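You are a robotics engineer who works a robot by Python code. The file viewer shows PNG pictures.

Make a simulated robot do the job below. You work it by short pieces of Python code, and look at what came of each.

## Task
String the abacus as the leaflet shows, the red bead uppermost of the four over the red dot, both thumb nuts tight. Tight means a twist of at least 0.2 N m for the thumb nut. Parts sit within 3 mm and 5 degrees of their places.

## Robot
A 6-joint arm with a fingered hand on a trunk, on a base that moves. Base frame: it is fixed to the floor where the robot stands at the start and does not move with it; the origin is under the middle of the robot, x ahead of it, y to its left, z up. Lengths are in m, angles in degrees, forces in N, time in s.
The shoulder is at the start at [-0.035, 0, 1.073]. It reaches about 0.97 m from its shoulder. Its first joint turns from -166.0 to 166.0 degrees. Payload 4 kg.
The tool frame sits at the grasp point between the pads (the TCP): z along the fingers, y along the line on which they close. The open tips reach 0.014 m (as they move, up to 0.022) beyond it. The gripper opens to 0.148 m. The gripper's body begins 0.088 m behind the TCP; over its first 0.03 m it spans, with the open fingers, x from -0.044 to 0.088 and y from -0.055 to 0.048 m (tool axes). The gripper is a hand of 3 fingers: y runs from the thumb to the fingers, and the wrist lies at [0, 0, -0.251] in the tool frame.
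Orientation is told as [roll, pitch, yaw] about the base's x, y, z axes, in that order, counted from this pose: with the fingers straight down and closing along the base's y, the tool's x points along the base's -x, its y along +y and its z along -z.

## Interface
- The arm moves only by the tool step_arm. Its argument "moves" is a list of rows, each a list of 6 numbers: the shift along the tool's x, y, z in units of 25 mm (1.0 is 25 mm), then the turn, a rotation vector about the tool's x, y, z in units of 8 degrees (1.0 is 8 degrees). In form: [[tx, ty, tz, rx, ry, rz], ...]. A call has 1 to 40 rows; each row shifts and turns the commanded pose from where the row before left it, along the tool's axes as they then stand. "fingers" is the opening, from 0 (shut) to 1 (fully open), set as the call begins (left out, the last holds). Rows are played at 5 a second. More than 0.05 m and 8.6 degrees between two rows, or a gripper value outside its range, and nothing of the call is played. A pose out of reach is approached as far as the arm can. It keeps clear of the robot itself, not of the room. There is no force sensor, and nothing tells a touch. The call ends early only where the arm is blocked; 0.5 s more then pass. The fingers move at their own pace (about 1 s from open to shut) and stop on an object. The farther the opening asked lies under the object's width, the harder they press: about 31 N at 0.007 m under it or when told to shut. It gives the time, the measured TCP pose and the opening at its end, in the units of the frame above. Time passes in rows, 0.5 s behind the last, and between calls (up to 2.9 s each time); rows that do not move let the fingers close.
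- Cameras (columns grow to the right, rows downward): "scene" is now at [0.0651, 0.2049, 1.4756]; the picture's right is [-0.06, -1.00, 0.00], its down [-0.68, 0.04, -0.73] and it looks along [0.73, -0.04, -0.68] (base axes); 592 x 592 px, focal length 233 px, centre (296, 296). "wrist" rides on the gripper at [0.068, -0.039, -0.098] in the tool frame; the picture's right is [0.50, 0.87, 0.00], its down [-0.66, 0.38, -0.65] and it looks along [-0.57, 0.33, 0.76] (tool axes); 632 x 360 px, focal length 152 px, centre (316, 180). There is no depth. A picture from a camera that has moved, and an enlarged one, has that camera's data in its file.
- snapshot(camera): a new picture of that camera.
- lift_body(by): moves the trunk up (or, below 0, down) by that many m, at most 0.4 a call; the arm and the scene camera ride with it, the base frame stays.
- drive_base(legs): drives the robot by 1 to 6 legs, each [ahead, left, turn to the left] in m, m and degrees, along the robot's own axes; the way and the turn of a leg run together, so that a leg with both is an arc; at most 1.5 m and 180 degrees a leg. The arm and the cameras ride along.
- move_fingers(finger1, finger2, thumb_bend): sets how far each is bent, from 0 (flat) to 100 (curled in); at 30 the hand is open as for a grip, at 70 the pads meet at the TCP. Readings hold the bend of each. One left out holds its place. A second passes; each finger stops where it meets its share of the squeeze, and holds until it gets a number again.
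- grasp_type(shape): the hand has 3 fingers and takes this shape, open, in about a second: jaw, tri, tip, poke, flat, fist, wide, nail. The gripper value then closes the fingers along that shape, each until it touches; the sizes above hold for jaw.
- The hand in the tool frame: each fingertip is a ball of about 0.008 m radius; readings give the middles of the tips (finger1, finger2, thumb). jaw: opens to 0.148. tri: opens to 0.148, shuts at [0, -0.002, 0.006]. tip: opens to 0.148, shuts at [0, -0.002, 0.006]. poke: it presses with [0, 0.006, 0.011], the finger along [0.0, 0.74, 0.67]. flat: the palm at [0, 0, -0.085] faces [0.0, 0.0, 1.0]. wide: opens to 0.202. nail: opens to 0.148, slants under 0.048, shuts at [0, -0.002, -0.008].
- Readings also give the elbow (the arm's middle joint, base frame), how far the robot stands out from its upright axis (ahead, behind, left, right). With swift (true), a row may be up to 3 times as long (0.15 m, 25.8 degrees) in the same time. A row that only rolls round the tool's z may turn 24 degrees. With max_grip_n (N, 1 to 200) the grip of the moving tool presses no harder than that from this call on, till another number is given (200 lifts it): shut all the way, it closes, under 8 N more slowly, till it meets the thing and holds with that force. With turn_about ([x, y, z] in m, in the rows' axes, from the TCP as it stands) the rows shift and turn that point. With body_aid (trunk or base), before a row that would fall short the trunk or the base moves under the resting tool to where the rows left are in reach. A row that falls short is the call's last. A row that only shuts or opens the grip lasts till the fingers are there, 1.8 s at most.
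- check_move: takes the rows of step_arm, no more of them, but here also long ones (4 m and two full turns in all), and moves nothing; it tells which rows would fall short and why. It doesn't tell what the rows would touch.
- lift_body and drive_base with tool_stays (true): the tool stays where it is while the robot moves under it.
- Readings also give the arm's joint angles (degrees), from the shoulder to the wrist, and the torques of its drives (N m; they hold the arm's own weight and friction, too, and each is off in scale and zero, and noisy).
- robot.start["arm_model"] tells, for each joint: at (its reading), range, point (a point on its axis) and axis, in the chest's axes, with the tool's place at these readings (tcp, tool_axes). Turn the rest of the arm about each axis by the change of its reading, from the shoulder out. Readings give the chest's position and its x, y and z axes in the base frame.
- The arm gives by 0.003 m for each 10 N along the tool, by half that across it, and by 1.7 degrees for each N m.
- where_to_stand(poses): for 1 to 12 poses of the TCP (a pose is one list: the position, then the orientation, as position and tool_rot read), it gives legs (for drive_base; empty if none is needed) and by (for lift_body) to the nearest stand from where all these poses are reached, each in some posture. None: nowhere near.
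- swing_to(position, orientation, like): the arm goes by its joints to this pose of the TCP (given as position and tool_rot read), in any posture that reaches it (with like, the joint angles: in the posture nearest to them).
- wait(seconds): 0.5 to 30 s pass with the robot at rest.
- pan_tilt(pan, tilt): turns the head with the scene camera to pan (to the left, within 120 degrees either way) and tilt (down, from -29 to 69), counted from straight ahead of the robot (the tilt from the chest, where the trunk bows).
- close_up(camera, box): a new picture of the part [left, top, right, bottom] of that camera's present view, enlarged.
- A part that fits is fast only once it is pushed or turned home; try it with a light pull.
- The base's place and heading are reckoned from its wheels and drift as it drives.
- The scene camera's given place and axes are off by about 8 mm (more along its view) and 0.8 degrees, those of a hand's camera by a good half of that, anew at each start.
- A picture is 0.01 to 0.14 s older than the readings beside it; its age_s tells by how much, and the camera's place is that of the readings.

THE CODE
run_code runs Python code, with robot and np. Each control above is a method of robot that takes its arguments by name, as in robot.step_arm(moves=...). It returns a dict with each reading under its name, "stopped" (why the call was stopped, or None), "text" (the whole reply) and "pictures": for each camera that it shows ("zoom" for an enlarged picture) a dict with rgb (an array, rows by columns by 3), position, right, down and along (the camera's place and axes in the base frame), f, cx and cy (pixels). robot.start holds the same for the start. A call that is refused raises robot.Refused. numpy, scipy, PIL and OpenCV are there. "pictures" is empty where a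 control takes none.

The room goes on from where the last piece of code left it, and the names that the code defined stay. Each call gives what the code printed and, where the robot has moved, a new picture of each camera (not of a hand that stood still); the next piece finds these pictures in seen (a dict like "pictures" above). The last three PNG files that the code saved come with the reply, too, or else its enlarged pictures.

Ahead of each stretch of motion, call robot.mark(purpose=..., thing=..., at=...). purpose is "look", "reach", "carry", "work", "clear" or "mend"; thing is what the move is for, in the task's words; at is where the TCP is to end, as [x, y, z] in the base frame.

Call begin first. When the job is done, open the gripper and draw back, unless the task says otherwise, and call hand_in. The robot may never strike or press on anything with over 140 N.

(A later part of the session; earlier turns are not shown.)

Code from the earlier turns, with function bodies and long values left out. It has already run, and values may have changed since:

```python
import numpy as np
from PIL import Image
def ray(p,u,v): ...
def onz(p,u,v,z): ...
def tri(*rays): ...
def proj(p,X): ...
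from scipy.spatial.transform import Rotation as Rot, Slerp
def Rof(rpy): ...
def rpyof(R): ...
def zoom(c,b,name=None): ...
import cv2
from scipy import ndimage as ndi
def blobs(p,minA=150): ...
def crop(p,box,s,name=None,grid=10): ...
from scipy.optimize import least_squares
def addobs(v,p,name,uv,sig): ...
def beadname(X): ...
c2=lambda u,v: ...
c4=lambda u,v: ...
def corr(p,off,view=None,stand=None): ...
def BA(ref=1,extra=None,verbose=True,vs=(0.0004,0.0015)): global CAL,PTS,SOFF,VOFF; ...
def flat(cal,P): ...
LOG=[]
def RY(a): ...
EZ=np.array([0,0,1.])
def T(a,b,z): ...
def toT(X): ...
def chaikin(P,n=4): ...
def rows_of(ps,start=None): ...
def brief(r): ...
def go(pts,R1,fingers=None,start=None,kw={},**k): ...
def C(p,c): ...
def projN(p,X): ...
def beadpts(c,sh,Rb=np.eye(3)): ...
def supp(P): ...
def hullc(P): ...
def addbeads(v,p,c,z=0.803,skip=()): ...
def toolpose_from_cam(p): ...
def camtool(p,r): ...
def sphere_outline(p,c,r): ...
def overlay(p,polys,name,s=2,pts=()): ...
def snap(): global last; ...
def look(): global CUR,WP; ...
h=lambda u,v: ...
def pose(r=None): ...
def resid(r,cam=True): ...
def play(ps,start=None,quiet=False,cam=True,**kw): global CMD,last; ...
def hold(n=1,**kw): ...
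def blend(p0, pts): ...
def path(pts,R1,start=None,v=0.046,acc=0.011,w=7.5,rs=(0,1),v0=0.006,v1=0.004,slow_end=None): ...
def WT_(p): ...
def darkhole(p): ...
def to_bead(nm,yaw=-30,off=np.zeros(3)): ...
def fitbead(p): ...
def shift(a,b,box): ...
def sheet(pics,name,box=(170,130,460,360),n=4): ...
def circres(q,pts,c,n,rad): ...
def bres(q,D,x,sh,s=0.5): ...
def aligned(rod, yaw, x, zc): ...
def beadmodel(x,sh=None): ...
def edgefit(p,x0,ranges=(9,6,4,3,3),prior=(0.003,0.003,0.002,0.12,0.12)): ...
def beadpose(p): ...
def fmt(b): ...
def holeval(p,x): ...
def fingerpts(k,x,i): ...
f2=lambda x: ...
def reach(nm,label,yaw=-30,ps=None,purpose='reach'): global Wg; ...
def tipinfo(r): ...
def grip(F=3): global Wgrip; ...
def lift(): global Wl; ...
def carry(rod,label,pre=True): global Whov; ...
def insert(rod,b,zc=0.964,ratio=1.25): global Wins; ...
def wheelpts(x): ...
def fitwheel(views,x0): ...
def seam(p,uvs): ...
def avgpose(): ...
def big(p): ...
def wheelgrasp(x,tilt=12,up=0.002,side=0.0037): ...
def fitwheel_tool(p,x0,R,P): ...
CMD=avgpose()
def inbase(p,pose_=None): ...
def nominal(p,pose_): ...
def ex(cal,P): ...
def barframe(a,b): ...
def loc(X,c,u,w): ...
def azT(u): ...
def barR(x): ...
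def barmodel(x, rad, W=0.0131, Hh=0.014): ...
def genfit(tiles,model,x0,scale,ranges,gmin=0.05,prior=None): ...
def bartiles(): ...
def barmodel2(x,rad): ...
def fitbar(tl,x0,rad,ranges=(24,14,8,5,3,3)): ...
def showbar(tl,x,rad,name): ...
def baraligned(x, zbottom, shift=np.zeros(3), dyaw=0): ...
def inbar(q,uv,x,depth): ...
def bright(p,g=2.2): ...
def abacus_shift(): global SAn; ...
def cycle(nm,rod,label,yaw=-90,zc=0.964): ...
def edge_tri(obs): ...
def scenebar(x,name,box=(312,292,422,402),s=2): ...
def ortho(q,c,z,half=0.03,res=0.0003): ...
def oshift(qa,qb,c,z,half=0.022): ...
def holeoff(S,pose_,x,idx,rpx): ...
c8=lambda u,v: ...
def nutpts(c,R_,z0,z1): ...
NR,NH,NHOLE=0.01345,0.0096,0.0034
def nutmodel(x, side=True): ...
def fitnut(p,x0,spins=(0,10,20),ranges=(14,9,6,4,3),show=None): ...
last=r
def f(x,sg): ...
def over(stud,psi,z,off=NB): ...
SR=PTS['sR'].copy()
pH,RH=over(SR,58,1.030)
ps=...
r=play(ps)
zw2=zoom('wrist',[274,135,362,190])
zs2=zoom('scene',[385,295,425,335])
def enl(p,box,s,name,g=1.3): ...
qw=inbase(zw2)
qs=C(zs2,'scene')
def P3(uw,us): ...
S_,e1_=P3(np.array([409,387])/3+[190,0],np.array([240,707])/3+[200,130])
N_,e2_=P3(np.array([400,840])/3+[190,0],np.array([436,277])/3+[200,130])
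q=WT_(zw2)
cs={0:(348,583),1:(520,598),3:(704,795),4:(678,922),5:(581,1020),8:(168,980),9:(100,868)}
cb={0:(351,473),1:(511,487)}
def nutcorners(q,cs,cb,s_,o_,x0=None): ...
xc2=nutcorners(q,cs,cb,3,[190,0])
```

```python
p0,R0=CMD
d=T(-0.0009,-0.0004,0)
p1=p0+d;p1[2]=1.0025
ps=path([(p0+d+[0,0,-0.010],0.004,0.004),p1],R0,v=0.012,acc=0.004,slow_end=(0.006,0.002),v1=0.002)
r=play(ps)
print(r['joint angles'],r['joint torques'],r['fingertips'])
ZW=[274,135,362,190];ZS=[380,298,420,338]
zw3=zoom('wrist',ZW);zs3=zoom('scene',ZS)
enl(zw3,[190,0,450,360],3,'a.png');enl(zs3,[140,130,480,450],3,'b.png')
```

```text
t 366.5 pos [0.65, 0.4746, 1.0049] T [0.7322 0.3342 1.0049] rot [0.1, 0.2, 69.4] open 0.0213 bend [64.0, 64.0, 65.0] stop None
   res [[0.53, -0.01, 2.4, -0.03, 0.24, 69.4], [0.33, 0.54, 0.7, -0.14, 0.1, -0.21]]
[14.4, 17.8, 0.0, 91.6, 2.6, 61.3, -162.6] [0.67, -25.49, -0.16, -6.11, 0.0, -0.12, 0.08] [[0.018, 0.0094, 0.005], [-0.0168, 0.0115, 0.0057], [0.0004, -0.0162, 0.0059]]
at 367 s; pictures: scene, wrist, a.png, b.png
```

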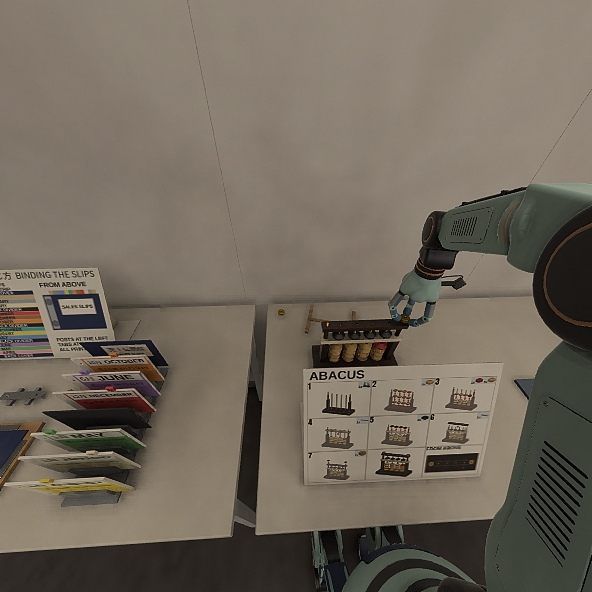

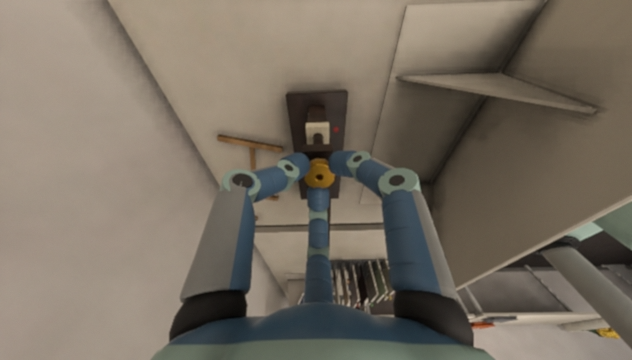

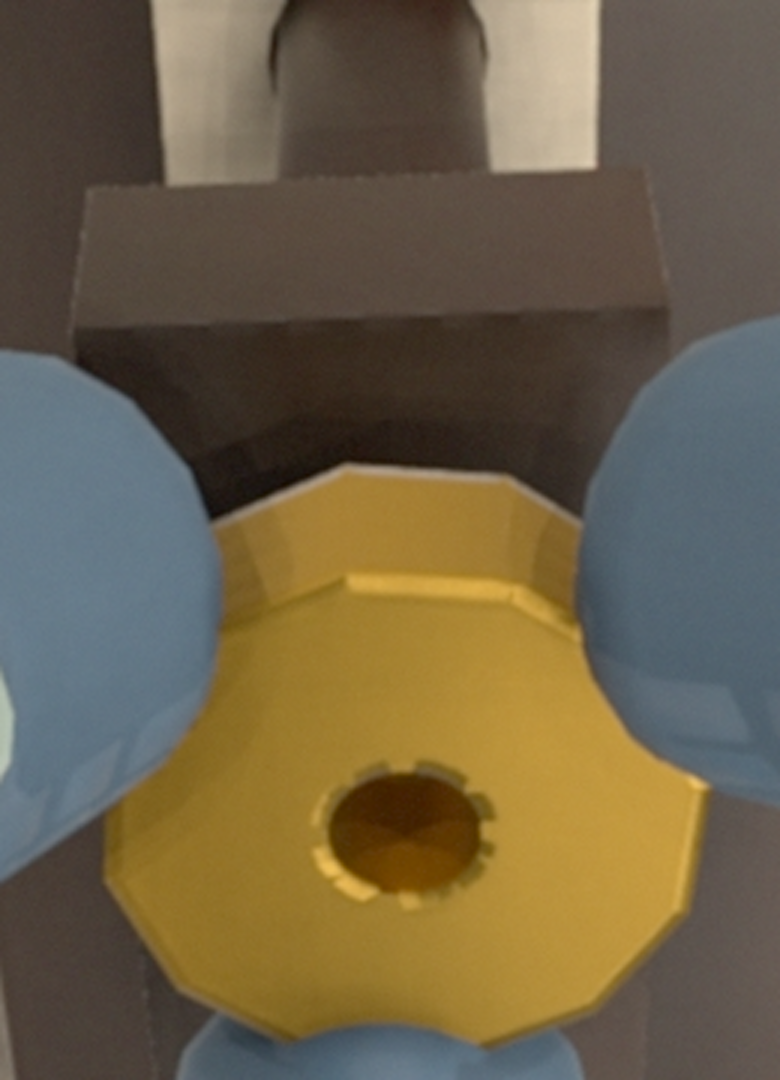

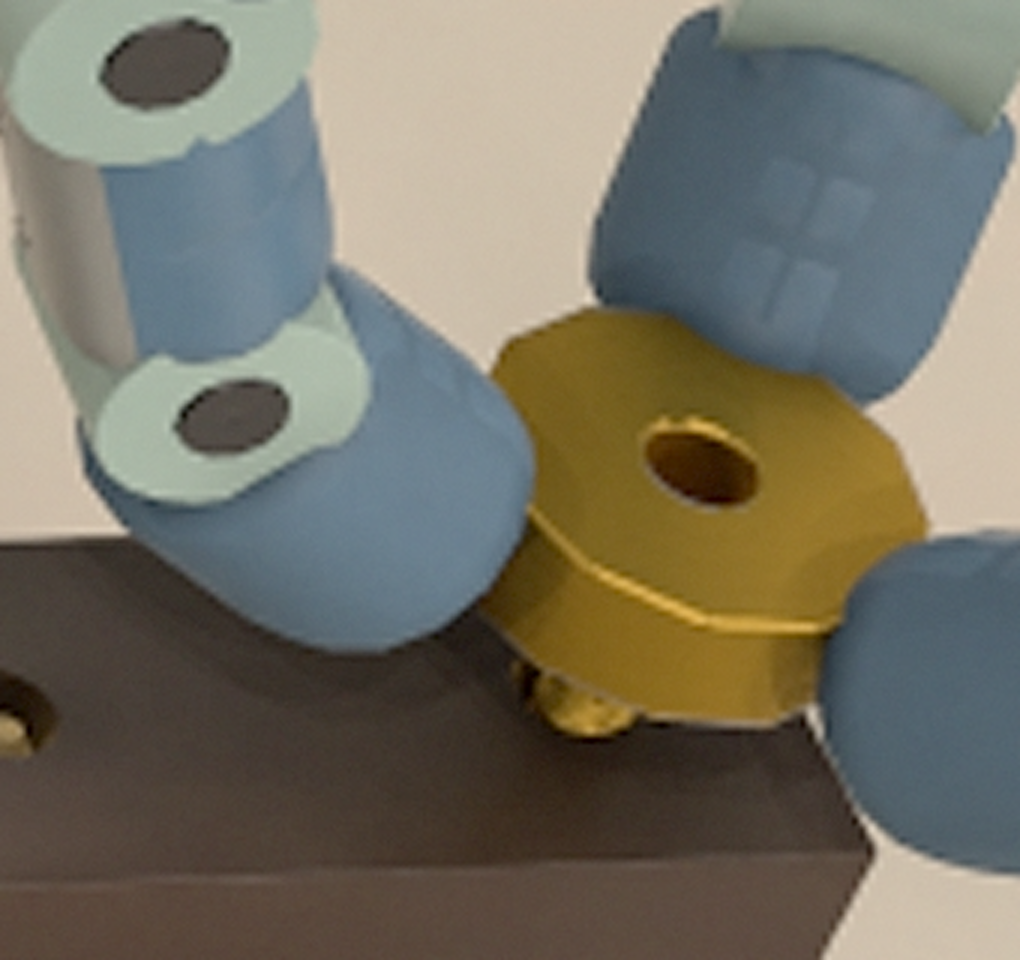

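```python
R0=np.diag([-1.,1.,-1.])
print(Rof([0,0,0]), np.degrees(Rot.from_matrix(RY(58)@CMD[1].T).as_rotvec()))
import types
mine={'f','q','s','c','d','im','cs','cb','ps','P3','S_','N_','e1_','e2_','SR','SL','NB','over','ZW','ZS','p0','p1','qw','qs','pH','RH','zw','zs','sd','cam','p','R','r','enl','z_'}
import dis
def gl(co):
    out={i.argval for i in dis.get_instructions(co) if i.opname=='LOAD_GLOBAL'}
    for k in co.co_consts:
        if isinstance(k,types.CodeType): out|=gl(k)
    return out
for n_,o_ in list(globals().items()):
    if isinstance(o_,types.FunctionType) and o_.__globals__ is globals():
        u_=gl(o_.__code__)&mine
        if u_: print(n_,u_)
qw=inbase(zw3);qs=C(zs3,'scene')
N2,e=P3(np.array([405,830])/3+[190,0],np.array([701,464])/3+[140,130]);print(toT(N2),e,CMD[1].T@(N2-CMD[0])*1e3)
xc3=nutcorners(WT_(zw3),{0:(346,573),1:(518,582),3:(710,782),4:(690,910),5:(597,1012),8:(180,988),9:(106,876)},{0:(348,463),1:(508,474)},3,[190,0])
print(toT(CMD[0]+CMD[1]@xc3[:3]),toT(CMD[0]))
```

```text
[[-1.  0.  0.]
 [ 0.  1.  0.]
 [ 0.  0. -1.]] [-0. -0.  0.]
f {'cb', 'cs', 'q'}
carry {'over'}
f2 {'f'}
P3 {'qw', 'qs'}
[0.7298 0.3364 1.0005] [0.0005789894018182359, 0.0005789894018179999] [-0.7335  2.67    2.0342]
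nut [0.4706 2.4833 0.7035] tilt [-1.6066 -2.0439] spin -41.05987561942904 rms 0.57744391756668
[0.7293 0.3352 1.0018] [0.7316 0.3343 1.0025]
at 367 s; pictures: none, as the robot has not moved
```

```python
def psi_of(R): 
    x=toT(R[:,0]);return np.degrees(np.arctan2(-x[1],-x[0]))
def onaxis(S,psi,z,off):
    R=RY(psi);p=np.array(S,float)-R@np.r_[off[0],off[1],0];p[2]=z;return p,R
AX=T(0.7296,0.3365,0);OFF=np.array([-0.0005,0.0028]);PSI=58.
print(toT(onaxis(AX,58,1.0025,OFF)[0]),toT(CMD[0]))
robot.mark(purpose='work',thing='screw the right thumb nut on',at=[float(x) for x in onaxis(AX,-270,0.998,OFF)[0]])
ang=np.cumsum([4,7]+[8.4]*12+[8.2]);n=len(ang)
ps=[onaxis(AX,58-a,1.0025-0.002*min(1,a/70),OFF) for a in ang]
PSI=58-ang[-1]
r=play(ps)
print(PSI,r['joint angles'],r['joint torques'],r['fingertips'])
zw4=zoom('wrist',ZW);zs4=zoom('scene',ZS)
enl(zw4,[190,0,450,360],3,'a.png');enl(zs4,[140,130,480,450],3,'b.png')
```

```text
[0.7317 0.3346 1.0025] [0.7316 0.3343 1.0025]
t 370.0 pos [0.6464, 0.4749, 1.0027] T [0.7287 0.3352 1.0027] rot [-0.2, -0.1, -50.7] open 0.0213 bend [64.0, 64.0, 65.0] stop None
   res [[1.84, -0.03, 2.2, -0.2, 0.09, -0.3], [-0.69, 0.59, 1.52, -0.16, 0.03, -0.23]]
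-62.00000000000003 [14.3, 17.3, 0.0, 92.8, 2.5, 60.7, -42.5] [1.65, -24.2, -0.15, -6.42, 0.03, -0.04, 0.08] [[0.0154, 0.0098, 0.006], [-0.0185, 0.0104, 0.0043], [0.0004, -0.0162, 0.0059]]
at 370 s; pictures: scene, wrist, a.png, b.png
```

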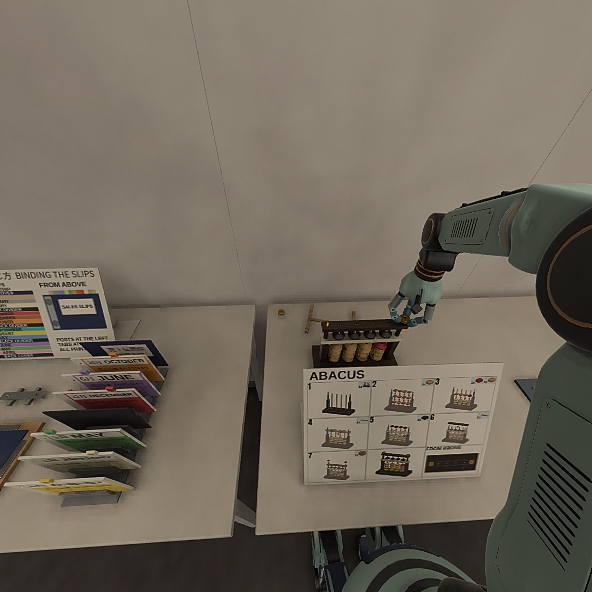

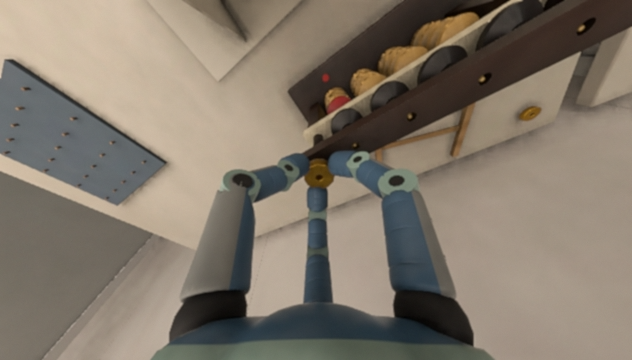

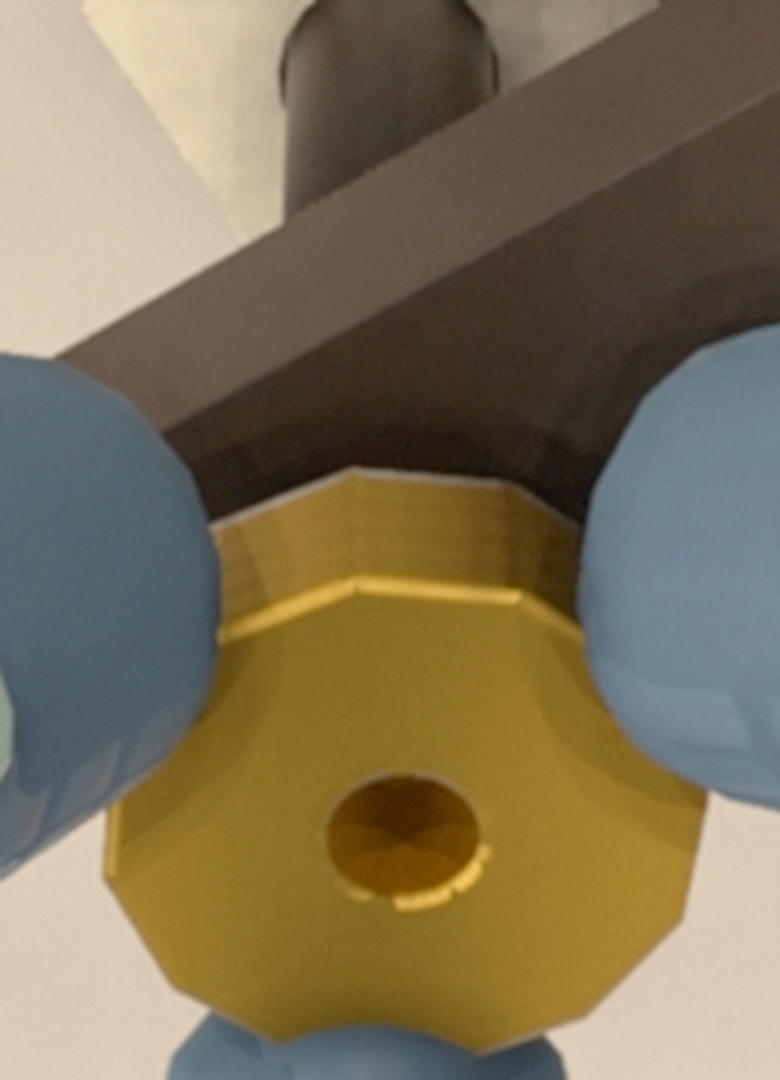

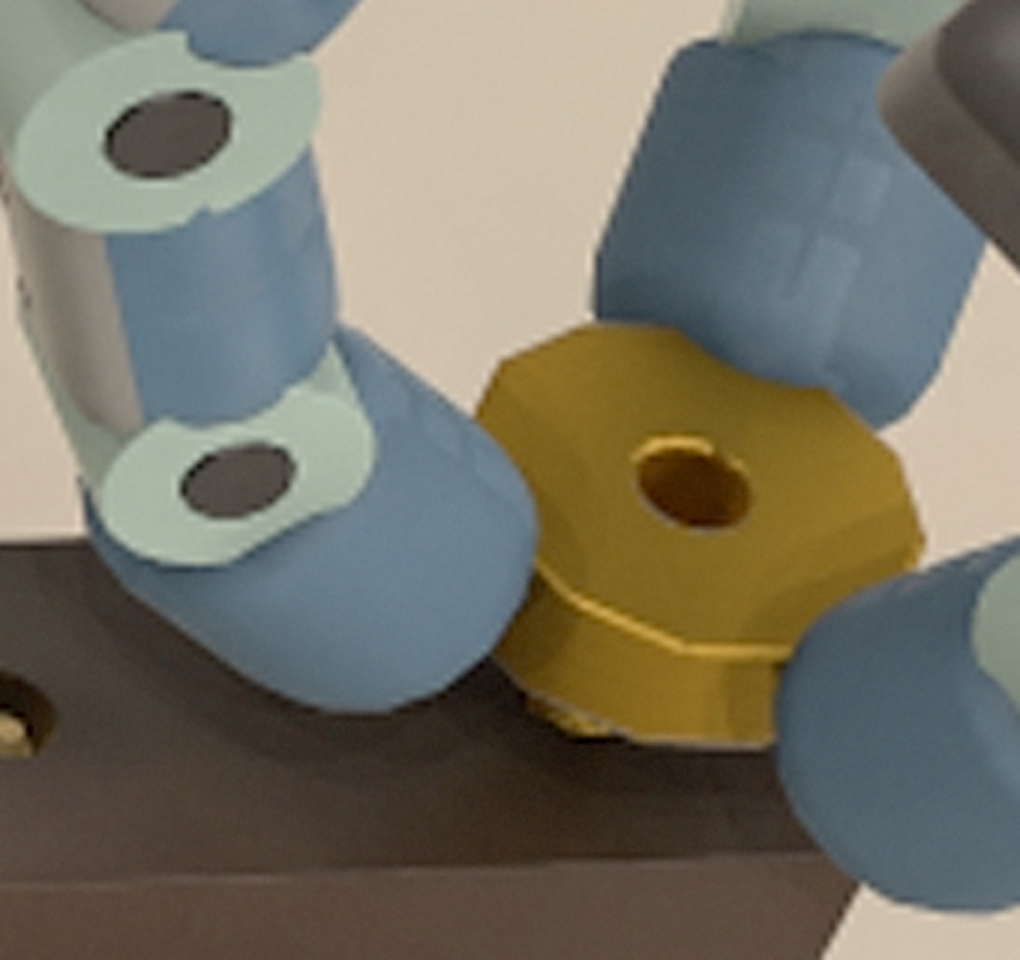

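```python
def holec(p,c0,rad):
    im=np.asarray(p['rgb']).astype(np.float32);g=im[...,0]+im[...,1]
    yy,xx=np.mgrid[:g.shape[0],:g.shape[1]];c0=np.array(c0,float)
    for _ in range(3):
        rr=np.hypot(xx+.5-c0[0],yy+.5-c0[1]);bg=np.median(g[(rr>rad*1.25)&(rr<rad*1.6)]);lo=np.percentile(g[rr<rad*1.25],15)
        m=(g<(0.7*bg+0.3*lo))&(rr<rad*1.3);lab,n=ndi.label(m)
        if n==0: return None
        k=1+np.argmax(ndi.sum(m,lab,range(1,n+1)));m=ndi.binary_fill_holes(lab==k);c0=np.array([xx[m].mean()+.5,yy[m].mean()+.5])
    return c0
for a_,b_ in((zw3,zs3),(zw4,zs4)): print(holec(a_,(325,277),27),holec(b_,(372,288),21))
def nutz(zs_,g=None,axis=None):
    qs_=C(zs_,'scene');ax=AXS if axis is None else axis
    h=holec(zs_,g,21);o,d_=ray(qs_,*h);X,e=tri((o,d_),(ax,EZ));return X[2],e[0]*2,h
AXS=T(0.7298,0.3366,0)
print(nutz(zs3,(372,288)),nutz(zs4,(372,288)))
ang=np.cumsum([6]+[8.4]*12)
ps=[onaxis(AX,PSI-a,1.0005-0.0025*a/ang[-1],OFF) for a in ang]
PSI-=ang[-1]
r=play(ps)
print(PSI,r['joint angles'],r['joint torques'],r['fingertips'])
zw5=zoom('wrist',ZW);zs5=zoom('scene',ZS)
enl(zw5,[190,0,450,360],3,'a.png');enl(zs5,[140,130,480,450],3,'b.png')
print(holec(zw5,(325,277),27),nutz(zs5,(368,298)))
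```

```text
[326.5621 276.4533] [374.1175 286.4355]
[323.6043 277.9969] [371.5524 293.2839]
(np.float64(1.0006168043198236), 9.012841967093102e-05, array([374.1175, 286.4355])) (np.float64(0.9987480004599467), 5.749125401574452e-05, array([371.5524, 293.2839]))
t 373.0 pos [0.6467, 0.4797, 0.999] T [0.7299 0.3399 0.999 ] rot [-0.3, -0.1, -157.4] open 0.02 bend [64.0, 63.0, 66.0] stop None
   res [[0.29, 0.59, 1.0, 0.24, 0.21, -0.2], [-0.02, 0.01, 0.29, 0.2, 0.28, -0.21]]
-168.80000000000007 [14.0, 17.8, 0.0, 92.5, 2.9, 60.6, 64.3] [1.23, -24.5, -0.24, -5.99, 0.07, 0.29, 0.08] [[0.0166, 0.0104, 0.0066], [-0.0175, 0.0114, 0.0062], [0.0004, -0.0162, 0.0059]]
[329.1917 276.6536] (np.float64(0.9955654134914266), 0.00017231634850726197, array([365.1355, 304.2816]))
at 373 s; pictures: scene, wrist, a.png, b.png
```

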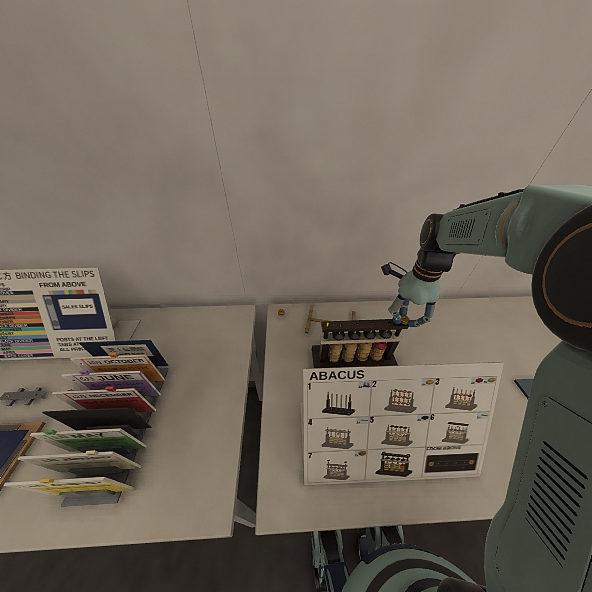

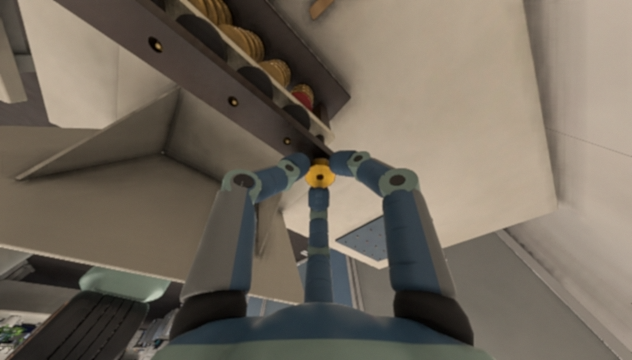

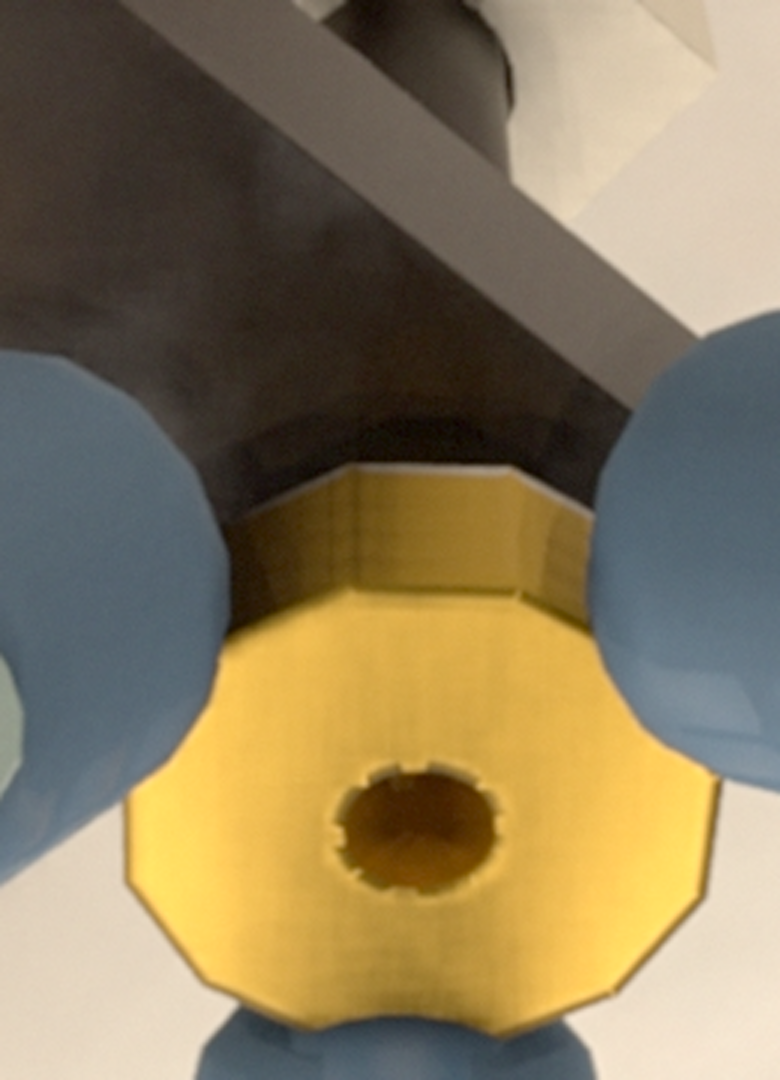

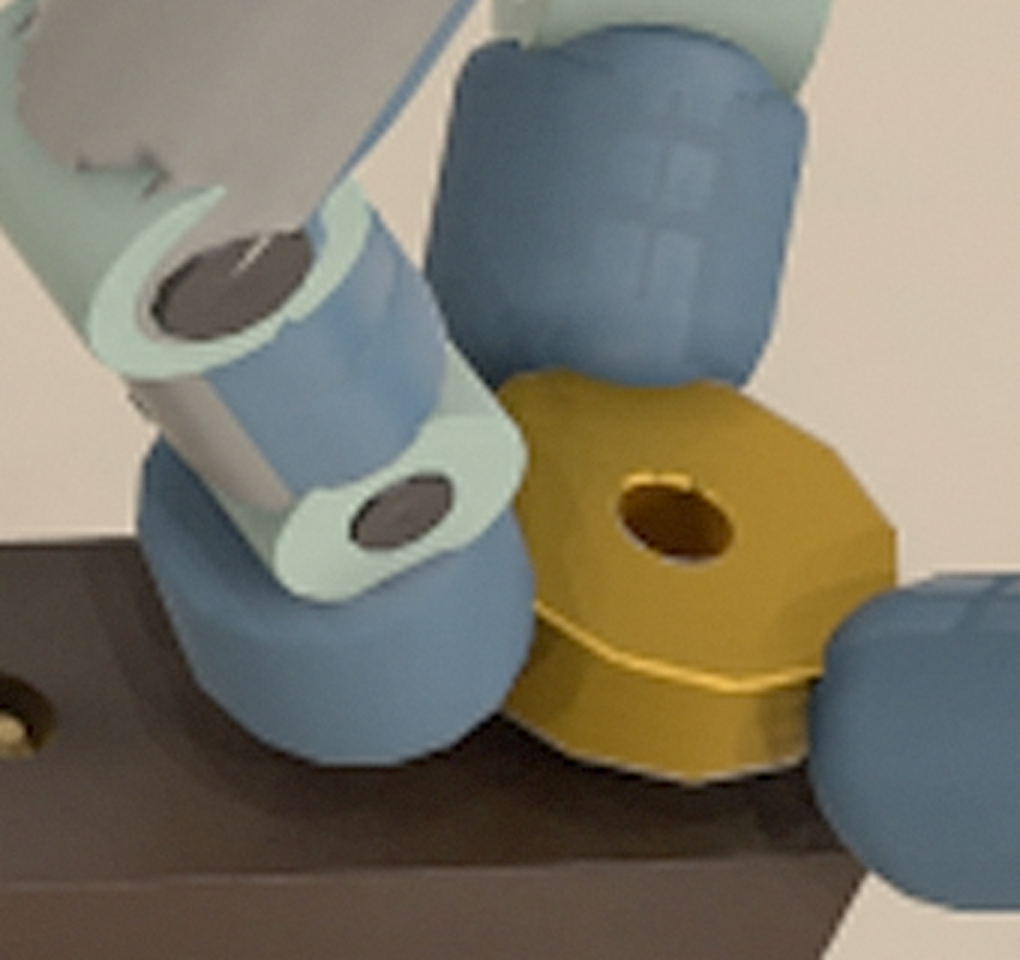

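```python
ang=np.cumsum([6]+[8.4]*11)
OFF1=np.array([-0.0001,0.0030])
ps=[onaxis(AX,PSI-a,0.998-0.0013*a/ang[-1],OFF+(OFF1-OFF)*min(1,a/30)) for a in ang]
OFF=OFF1;PSI-=ang[-1]
r=play(ps)
print(PSI,r['joint angles'],r['joint torques'],r['fingertips'])
zw6=zoom('wrist',ZW);zs6=zoom('scene',ZS)
enl(zw6,[190,0,450,360],3,'a.png');enl(zs6,[140,130,480,450],3,'b.png')
print(holec(zw6,(325,277),27),nutz(zs6,(364,308)))
```

```text
t 375.7 pos [0.6514, 0.4761, 0.9981] T [0.7338 0.3354 0.9981] rot [-0.1, 0.1, 104.2] open 0.021 bend [64.0, 64.0, 65.0] stop None
   res [[1.43, -0.88, 1.4, -0.07, -0.12, -0.2], [0.15, 1.15, 1.02, -0.13, -0.03, -0.14]]
-267.2000000000001 [14.1, 18.1, 0.0, 92.1, 2.6, 60.3, 162.8] [-1.72, -25.42, -0.04, -5.89, 0.45, 0.31, 0.1] [[0.0167, 0.0101, 0.0046], [-0.0171, 0.0103, 0.0062], [0.0004, -0.0162, 0.0059]]
[330.6172 274.1558] (np.float64(0.9953890799444656), 0.00011860536109054465, array([363.4696, 304.9643]))
at 376 s; pictures: scene, wrist, a.png, b.png
```

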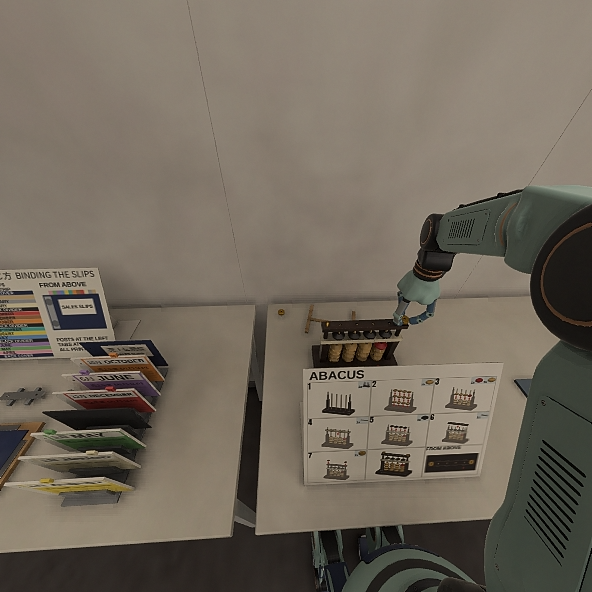

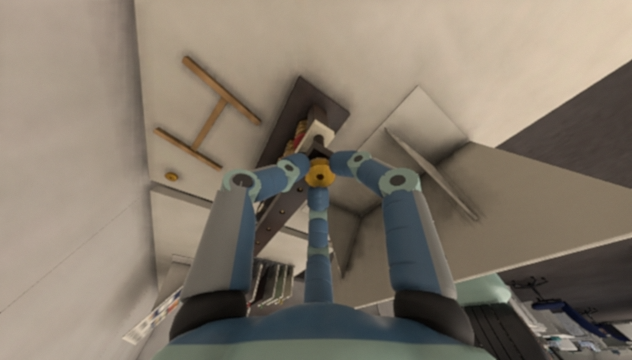

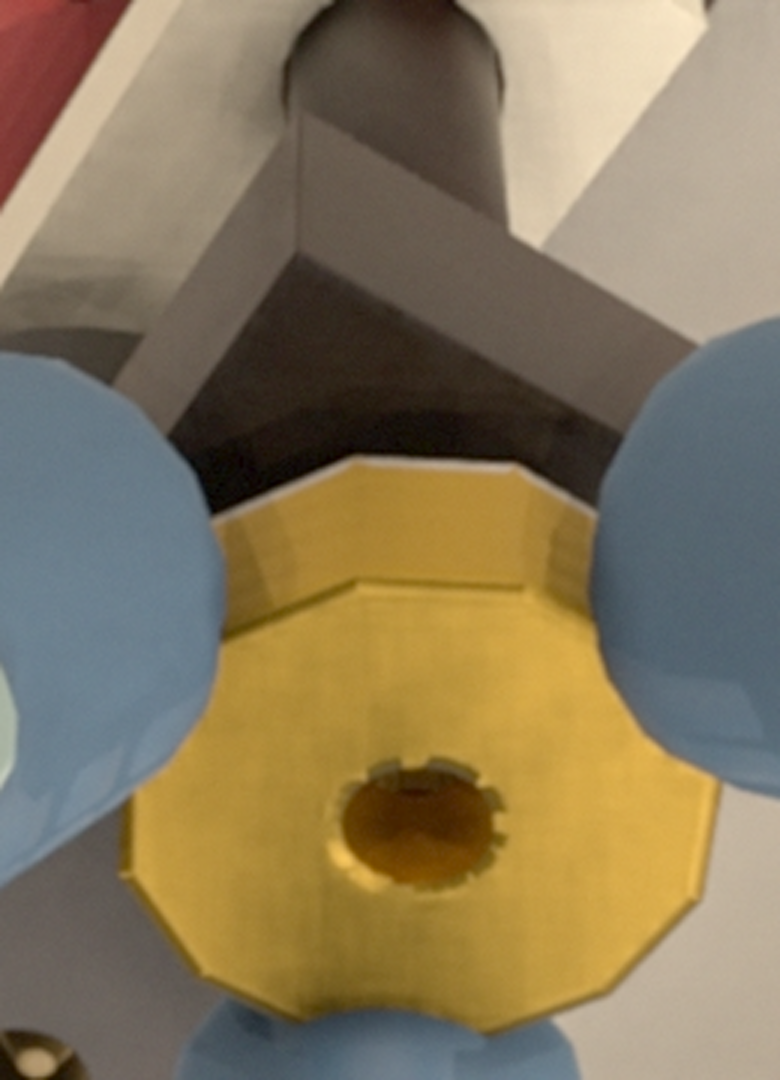

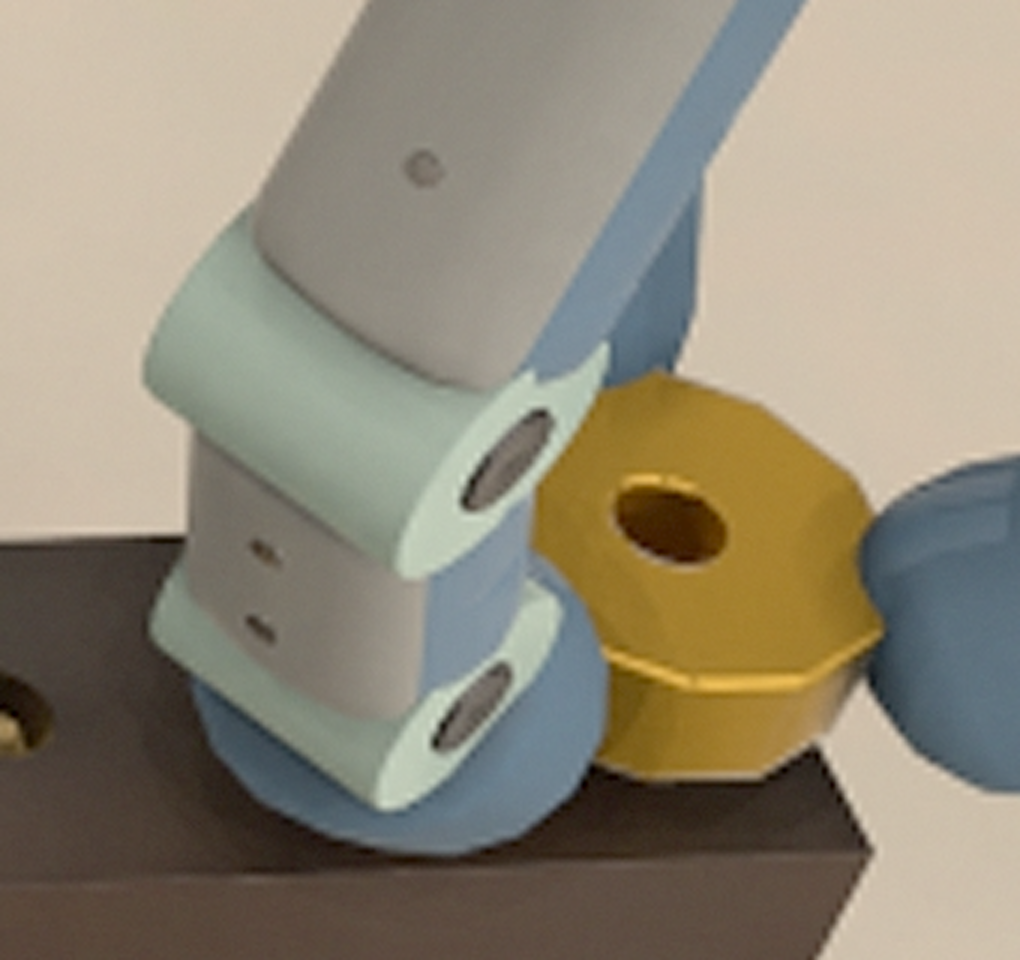

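```python
def rollsteps(total,first=(8.,16.),last=(14.,),mx=23.8):
    rest=abs(total)-sum(first)-sum(last);n=int(np.ceil(rest/mx))
    return np.sign(total)*np.cumsum(list(first)+[rest/n]*n+list(last))
def windback(psi_to,z,ax=None,fingers=0.25):
    global PSI
    ax=AX if ax is None else ax
    p=np.array(ax,float);p[2]=z
    ang=rollsteps(psi_to-PSI)
    ps=[CMD]+[(p,RY(PSI+a)) for a in ang];PSI=psi_to
    return play(ps,fingers=fingers)
robot.mark(purpose='work',thing='screw the right thumb nut on',at=[float(AX[0]),float(AX[1]),0.996])
r=windback(62,0.9962)
print(PSI,r['joint angles'],r['joint torques'],r['fingertips'])
zw7=zoom('wrist',ZW);zs7=zoom('scene',ZS)
enl(zw7,[170,0,470,360],3,'a.png');enl(zs7,[140,130,480,450],3,'b.png')
print(holec(zw7,(310,270),27),nutz(zs7,(364,308)))
```

```text
t 380.1 pos [0.6475, 0.478, 0.9978] T [0.7304 0.338  0.9978] rot [0.4, 0.1, 73.6] open 0.0374 bend [60.0, 60.0, 60.0] stop None
   res [[0.46, 1.67, 1.6, 0.02, 0.41, -0.0], [-0.74, 0.52, 1.9, -0.05, 0.29, 0.07]]
62 [14.2, 17.9, 0.0, 92.5, 2.7, 60.5, -166.8] [0.97, -25.17, -0.15, -5.89, -0.04, -0.17, 0.09] [[0.0223, 0.0126, 0.0065], [-0.0228, 0.0121, 0.0059], [0.0003, -0.0272, 0.0055]]
[312.0536 263.4256] (np.float64(0.9952829317481606), 0.00017320854490953877, array([364.7066, 305.2264]))
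at 380 s; pictures: scene, wrist, a.png, b.png
```

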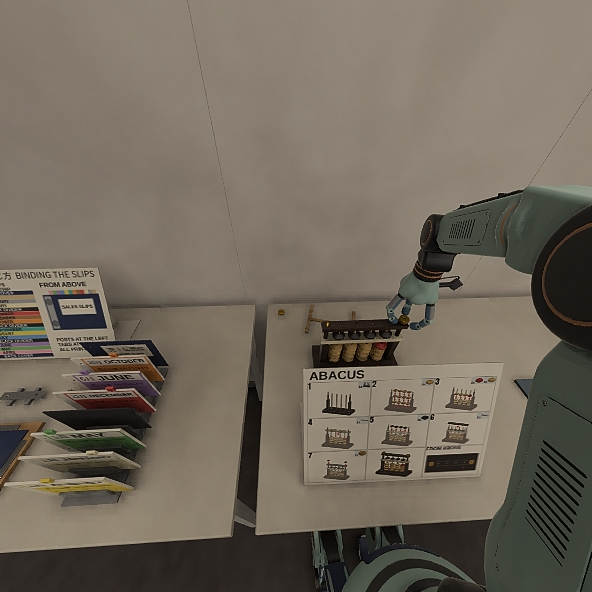

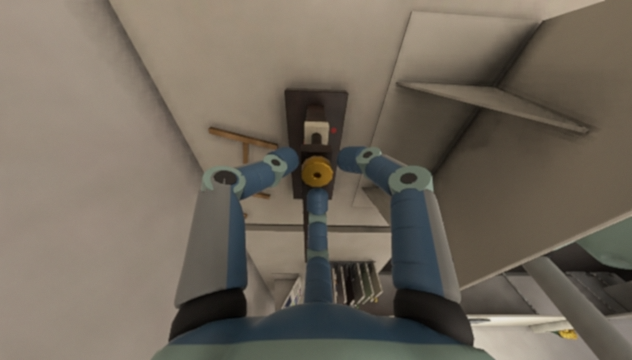

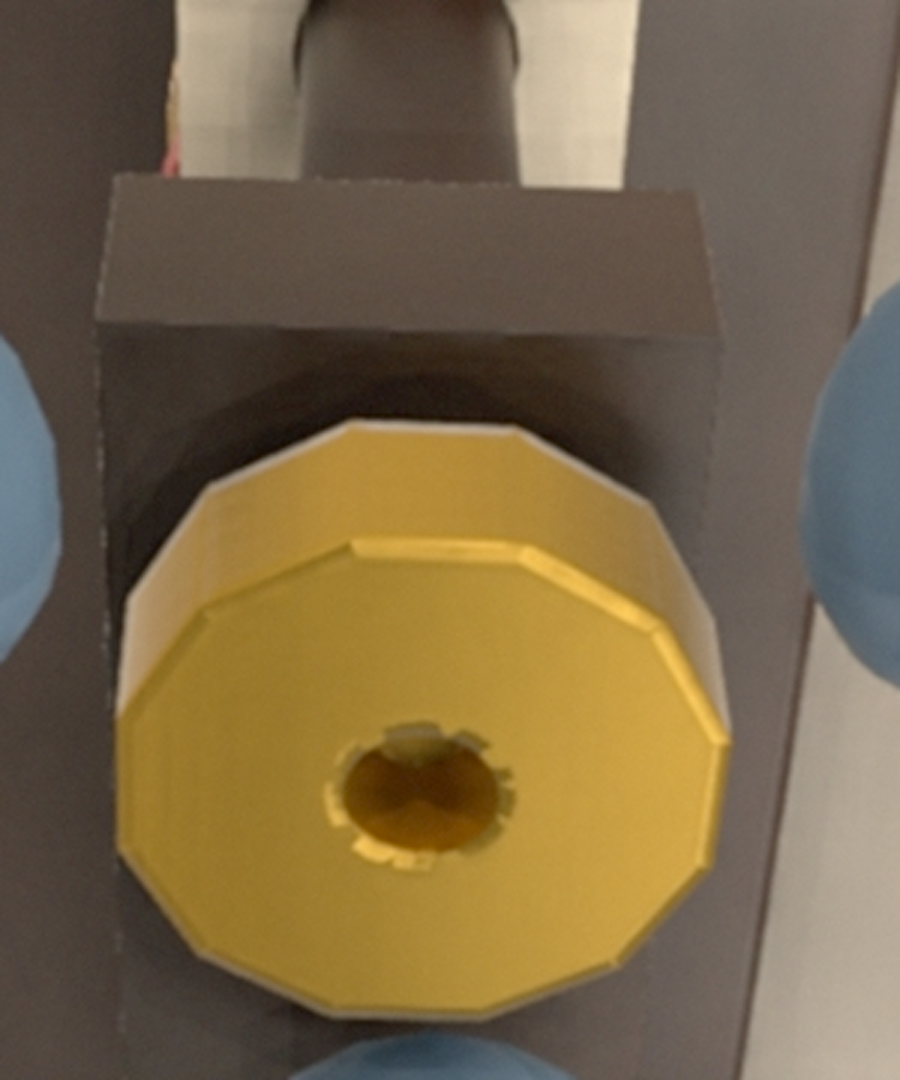

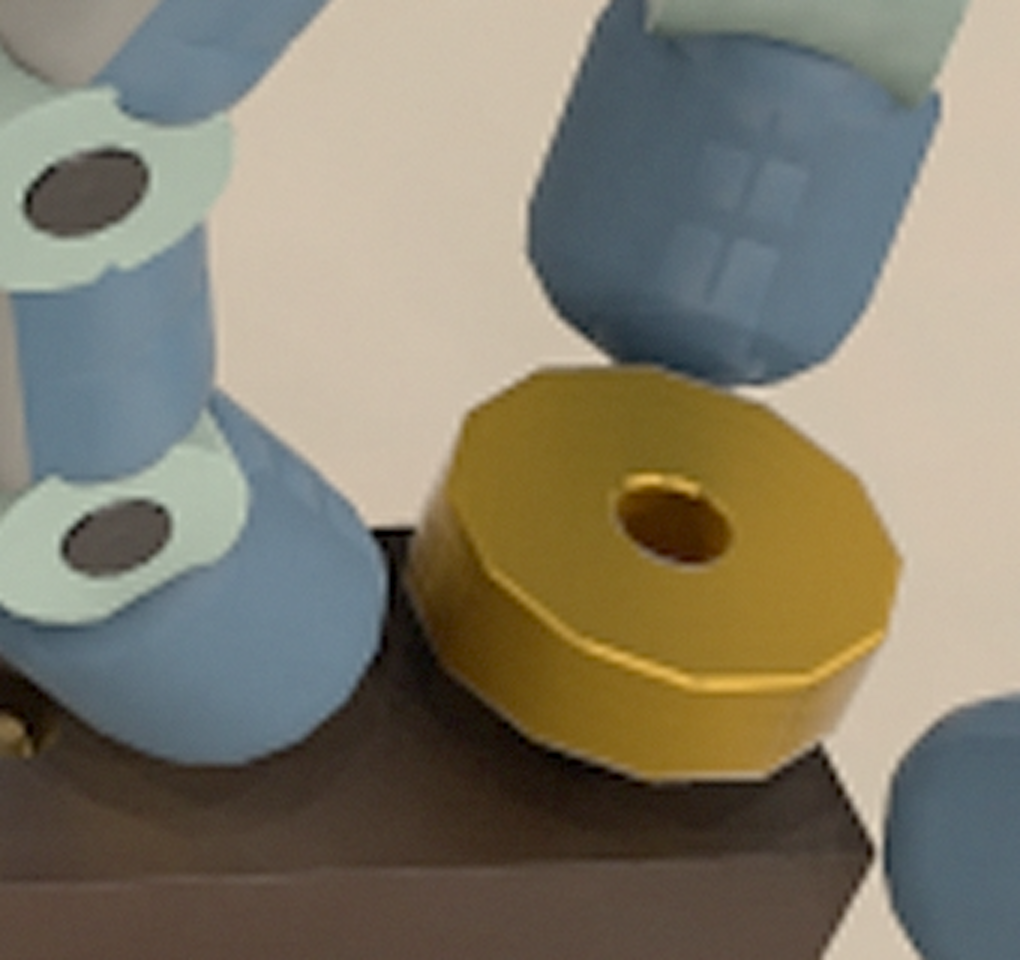

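```python
xc7=nutcorners(WT_(zw7),{0:(352,541),1:(524,545),2:(661,622),3:(730,744),4:(711,866),5:(621,965),6:(490,1017),7:(330,1014),8:(198,955),9:(118,848),10:(118,722),11:(204,609)},{0:(352,422),1:(515,428),2:(648,502),11:(207,490),10:(128,606)},3,[170,0])
print(toT(CMD[0]+CMD[1]@xc7[:3]),toT(CMD[0]))
x7=fitnut(zw7,np.r_[xc7[:5],xc7[5]],spins=(0,))
for l in LOG[-7:]: print(l['clock'],l['joint torques'],l['joint angles'][-1])
```

```text
nut [ 1.4363 -0.2873  0.3777] tilt [0.7061 0.0761] spin -42.412331490067594 rms 0.7774941813055477
[0.7292 0.3351 0.9958] [0.7296 0.3365 0.9962]
nut [0.47 0.09 1.93] tilt [ 0.7 -1.9] spin 17.9 q 0.78 120
361.2 [1.55, -26.26, -0.08, -4.22, -0.07, 0.12, 0.04] -96.3
364.8 [1.5, -24.6, -0.24, -6.52, 0.01, -0.08, 0.03] -162.5
366.5 [0.67, -25.49, -0.16, -6.11, 0.0, -0.12, 0.08] -162.6
370.0 [1.65, -24.2, -0.15, -6.42, 0.03, -0.04, 0.08] -42.5
373.0 [1.23, -24.5, -0.24, -5.99, 0.07, 0.29, 0.08] 64.3
375.7 [-1.72, -25.42, -0.04, -5.89, 0.45, 0.31, 0.1] 162.8
380.1 [0.97, -25.17, -0.15, -5.89, -0.04, -0.17, 0.09] -166.8
at 380 s; pictures: none, as the robot has not moved
```

```python
def stroke(total,dz,grip=5,ax=None,first=(8.,16.),last=(14.,6.),mx=23.8,wait=1):
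    global PSI
    p=CMD[0].copy() if ax is None else np.r_[ax[:2],CMD[0][2]]
    ang=rollsteps(-total,first,last,mx);n=len(ang)
    ps=[CMD]*wait+[(p+[0,0,-dz*(0.5 if i<n-1 else 1)],RY(PSI+a)) for i,a in enumerate(ang)];PSI-=total
    return play(ps,fingers=0,max_grip_n=grip)
def rep(g=(364,308),gw=(312,265)):
    global zwL,zsL
    print('psi',PSI,'J',last['joint angles'],'tq',last['joint torques'],last['fingertips'])
    zwL=zoom('wrist',ZW);zsL=zoom('scene',ZS)
    enl(zwL,[170,0,470,360],3,'a.png');enl(zsL,[140,130,480,450],3,'b.png')
    try: print(holec(zwL,gw,27),nutz(zsL,g))
    except Exception as e: print('measure failed',e)
r=stroke(330,0.0008)
rep()
```

```text
t 385.0 pos [0.6475, 0.4774, 0.998] T [0.7303 0.3375 0.998 ] rot [0.1, -0.1, 103.3] open 0.0217 bend [64.0, 65.0, 64.0] stop None
   res [[0.46, 1.07, 2.6, 0.07, 0.12, -0.3], [0.04, 1.16, 1.57, 0.07, 0.03, -0.31]]
psi -268 J [14.2, 17.8, 0.0, 92.8, 2.9, 60.0, 163.4] tq [1.19, -25.17, -0.23, -5.46, -0.09, 0.77, 0.06] [[0.0164, 0.0088, 0.0062], [-0.0163, 0.0099, 0.005], [0.0001, -0.019, 0.0059]]
[315.4241 264.7883] (np.float64(0.9944546088174586), 7.108451701701893e-05, array([363.6807, 308.9578]))
at 385 s; pictures: scene, wrist, a.png, b.png
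```

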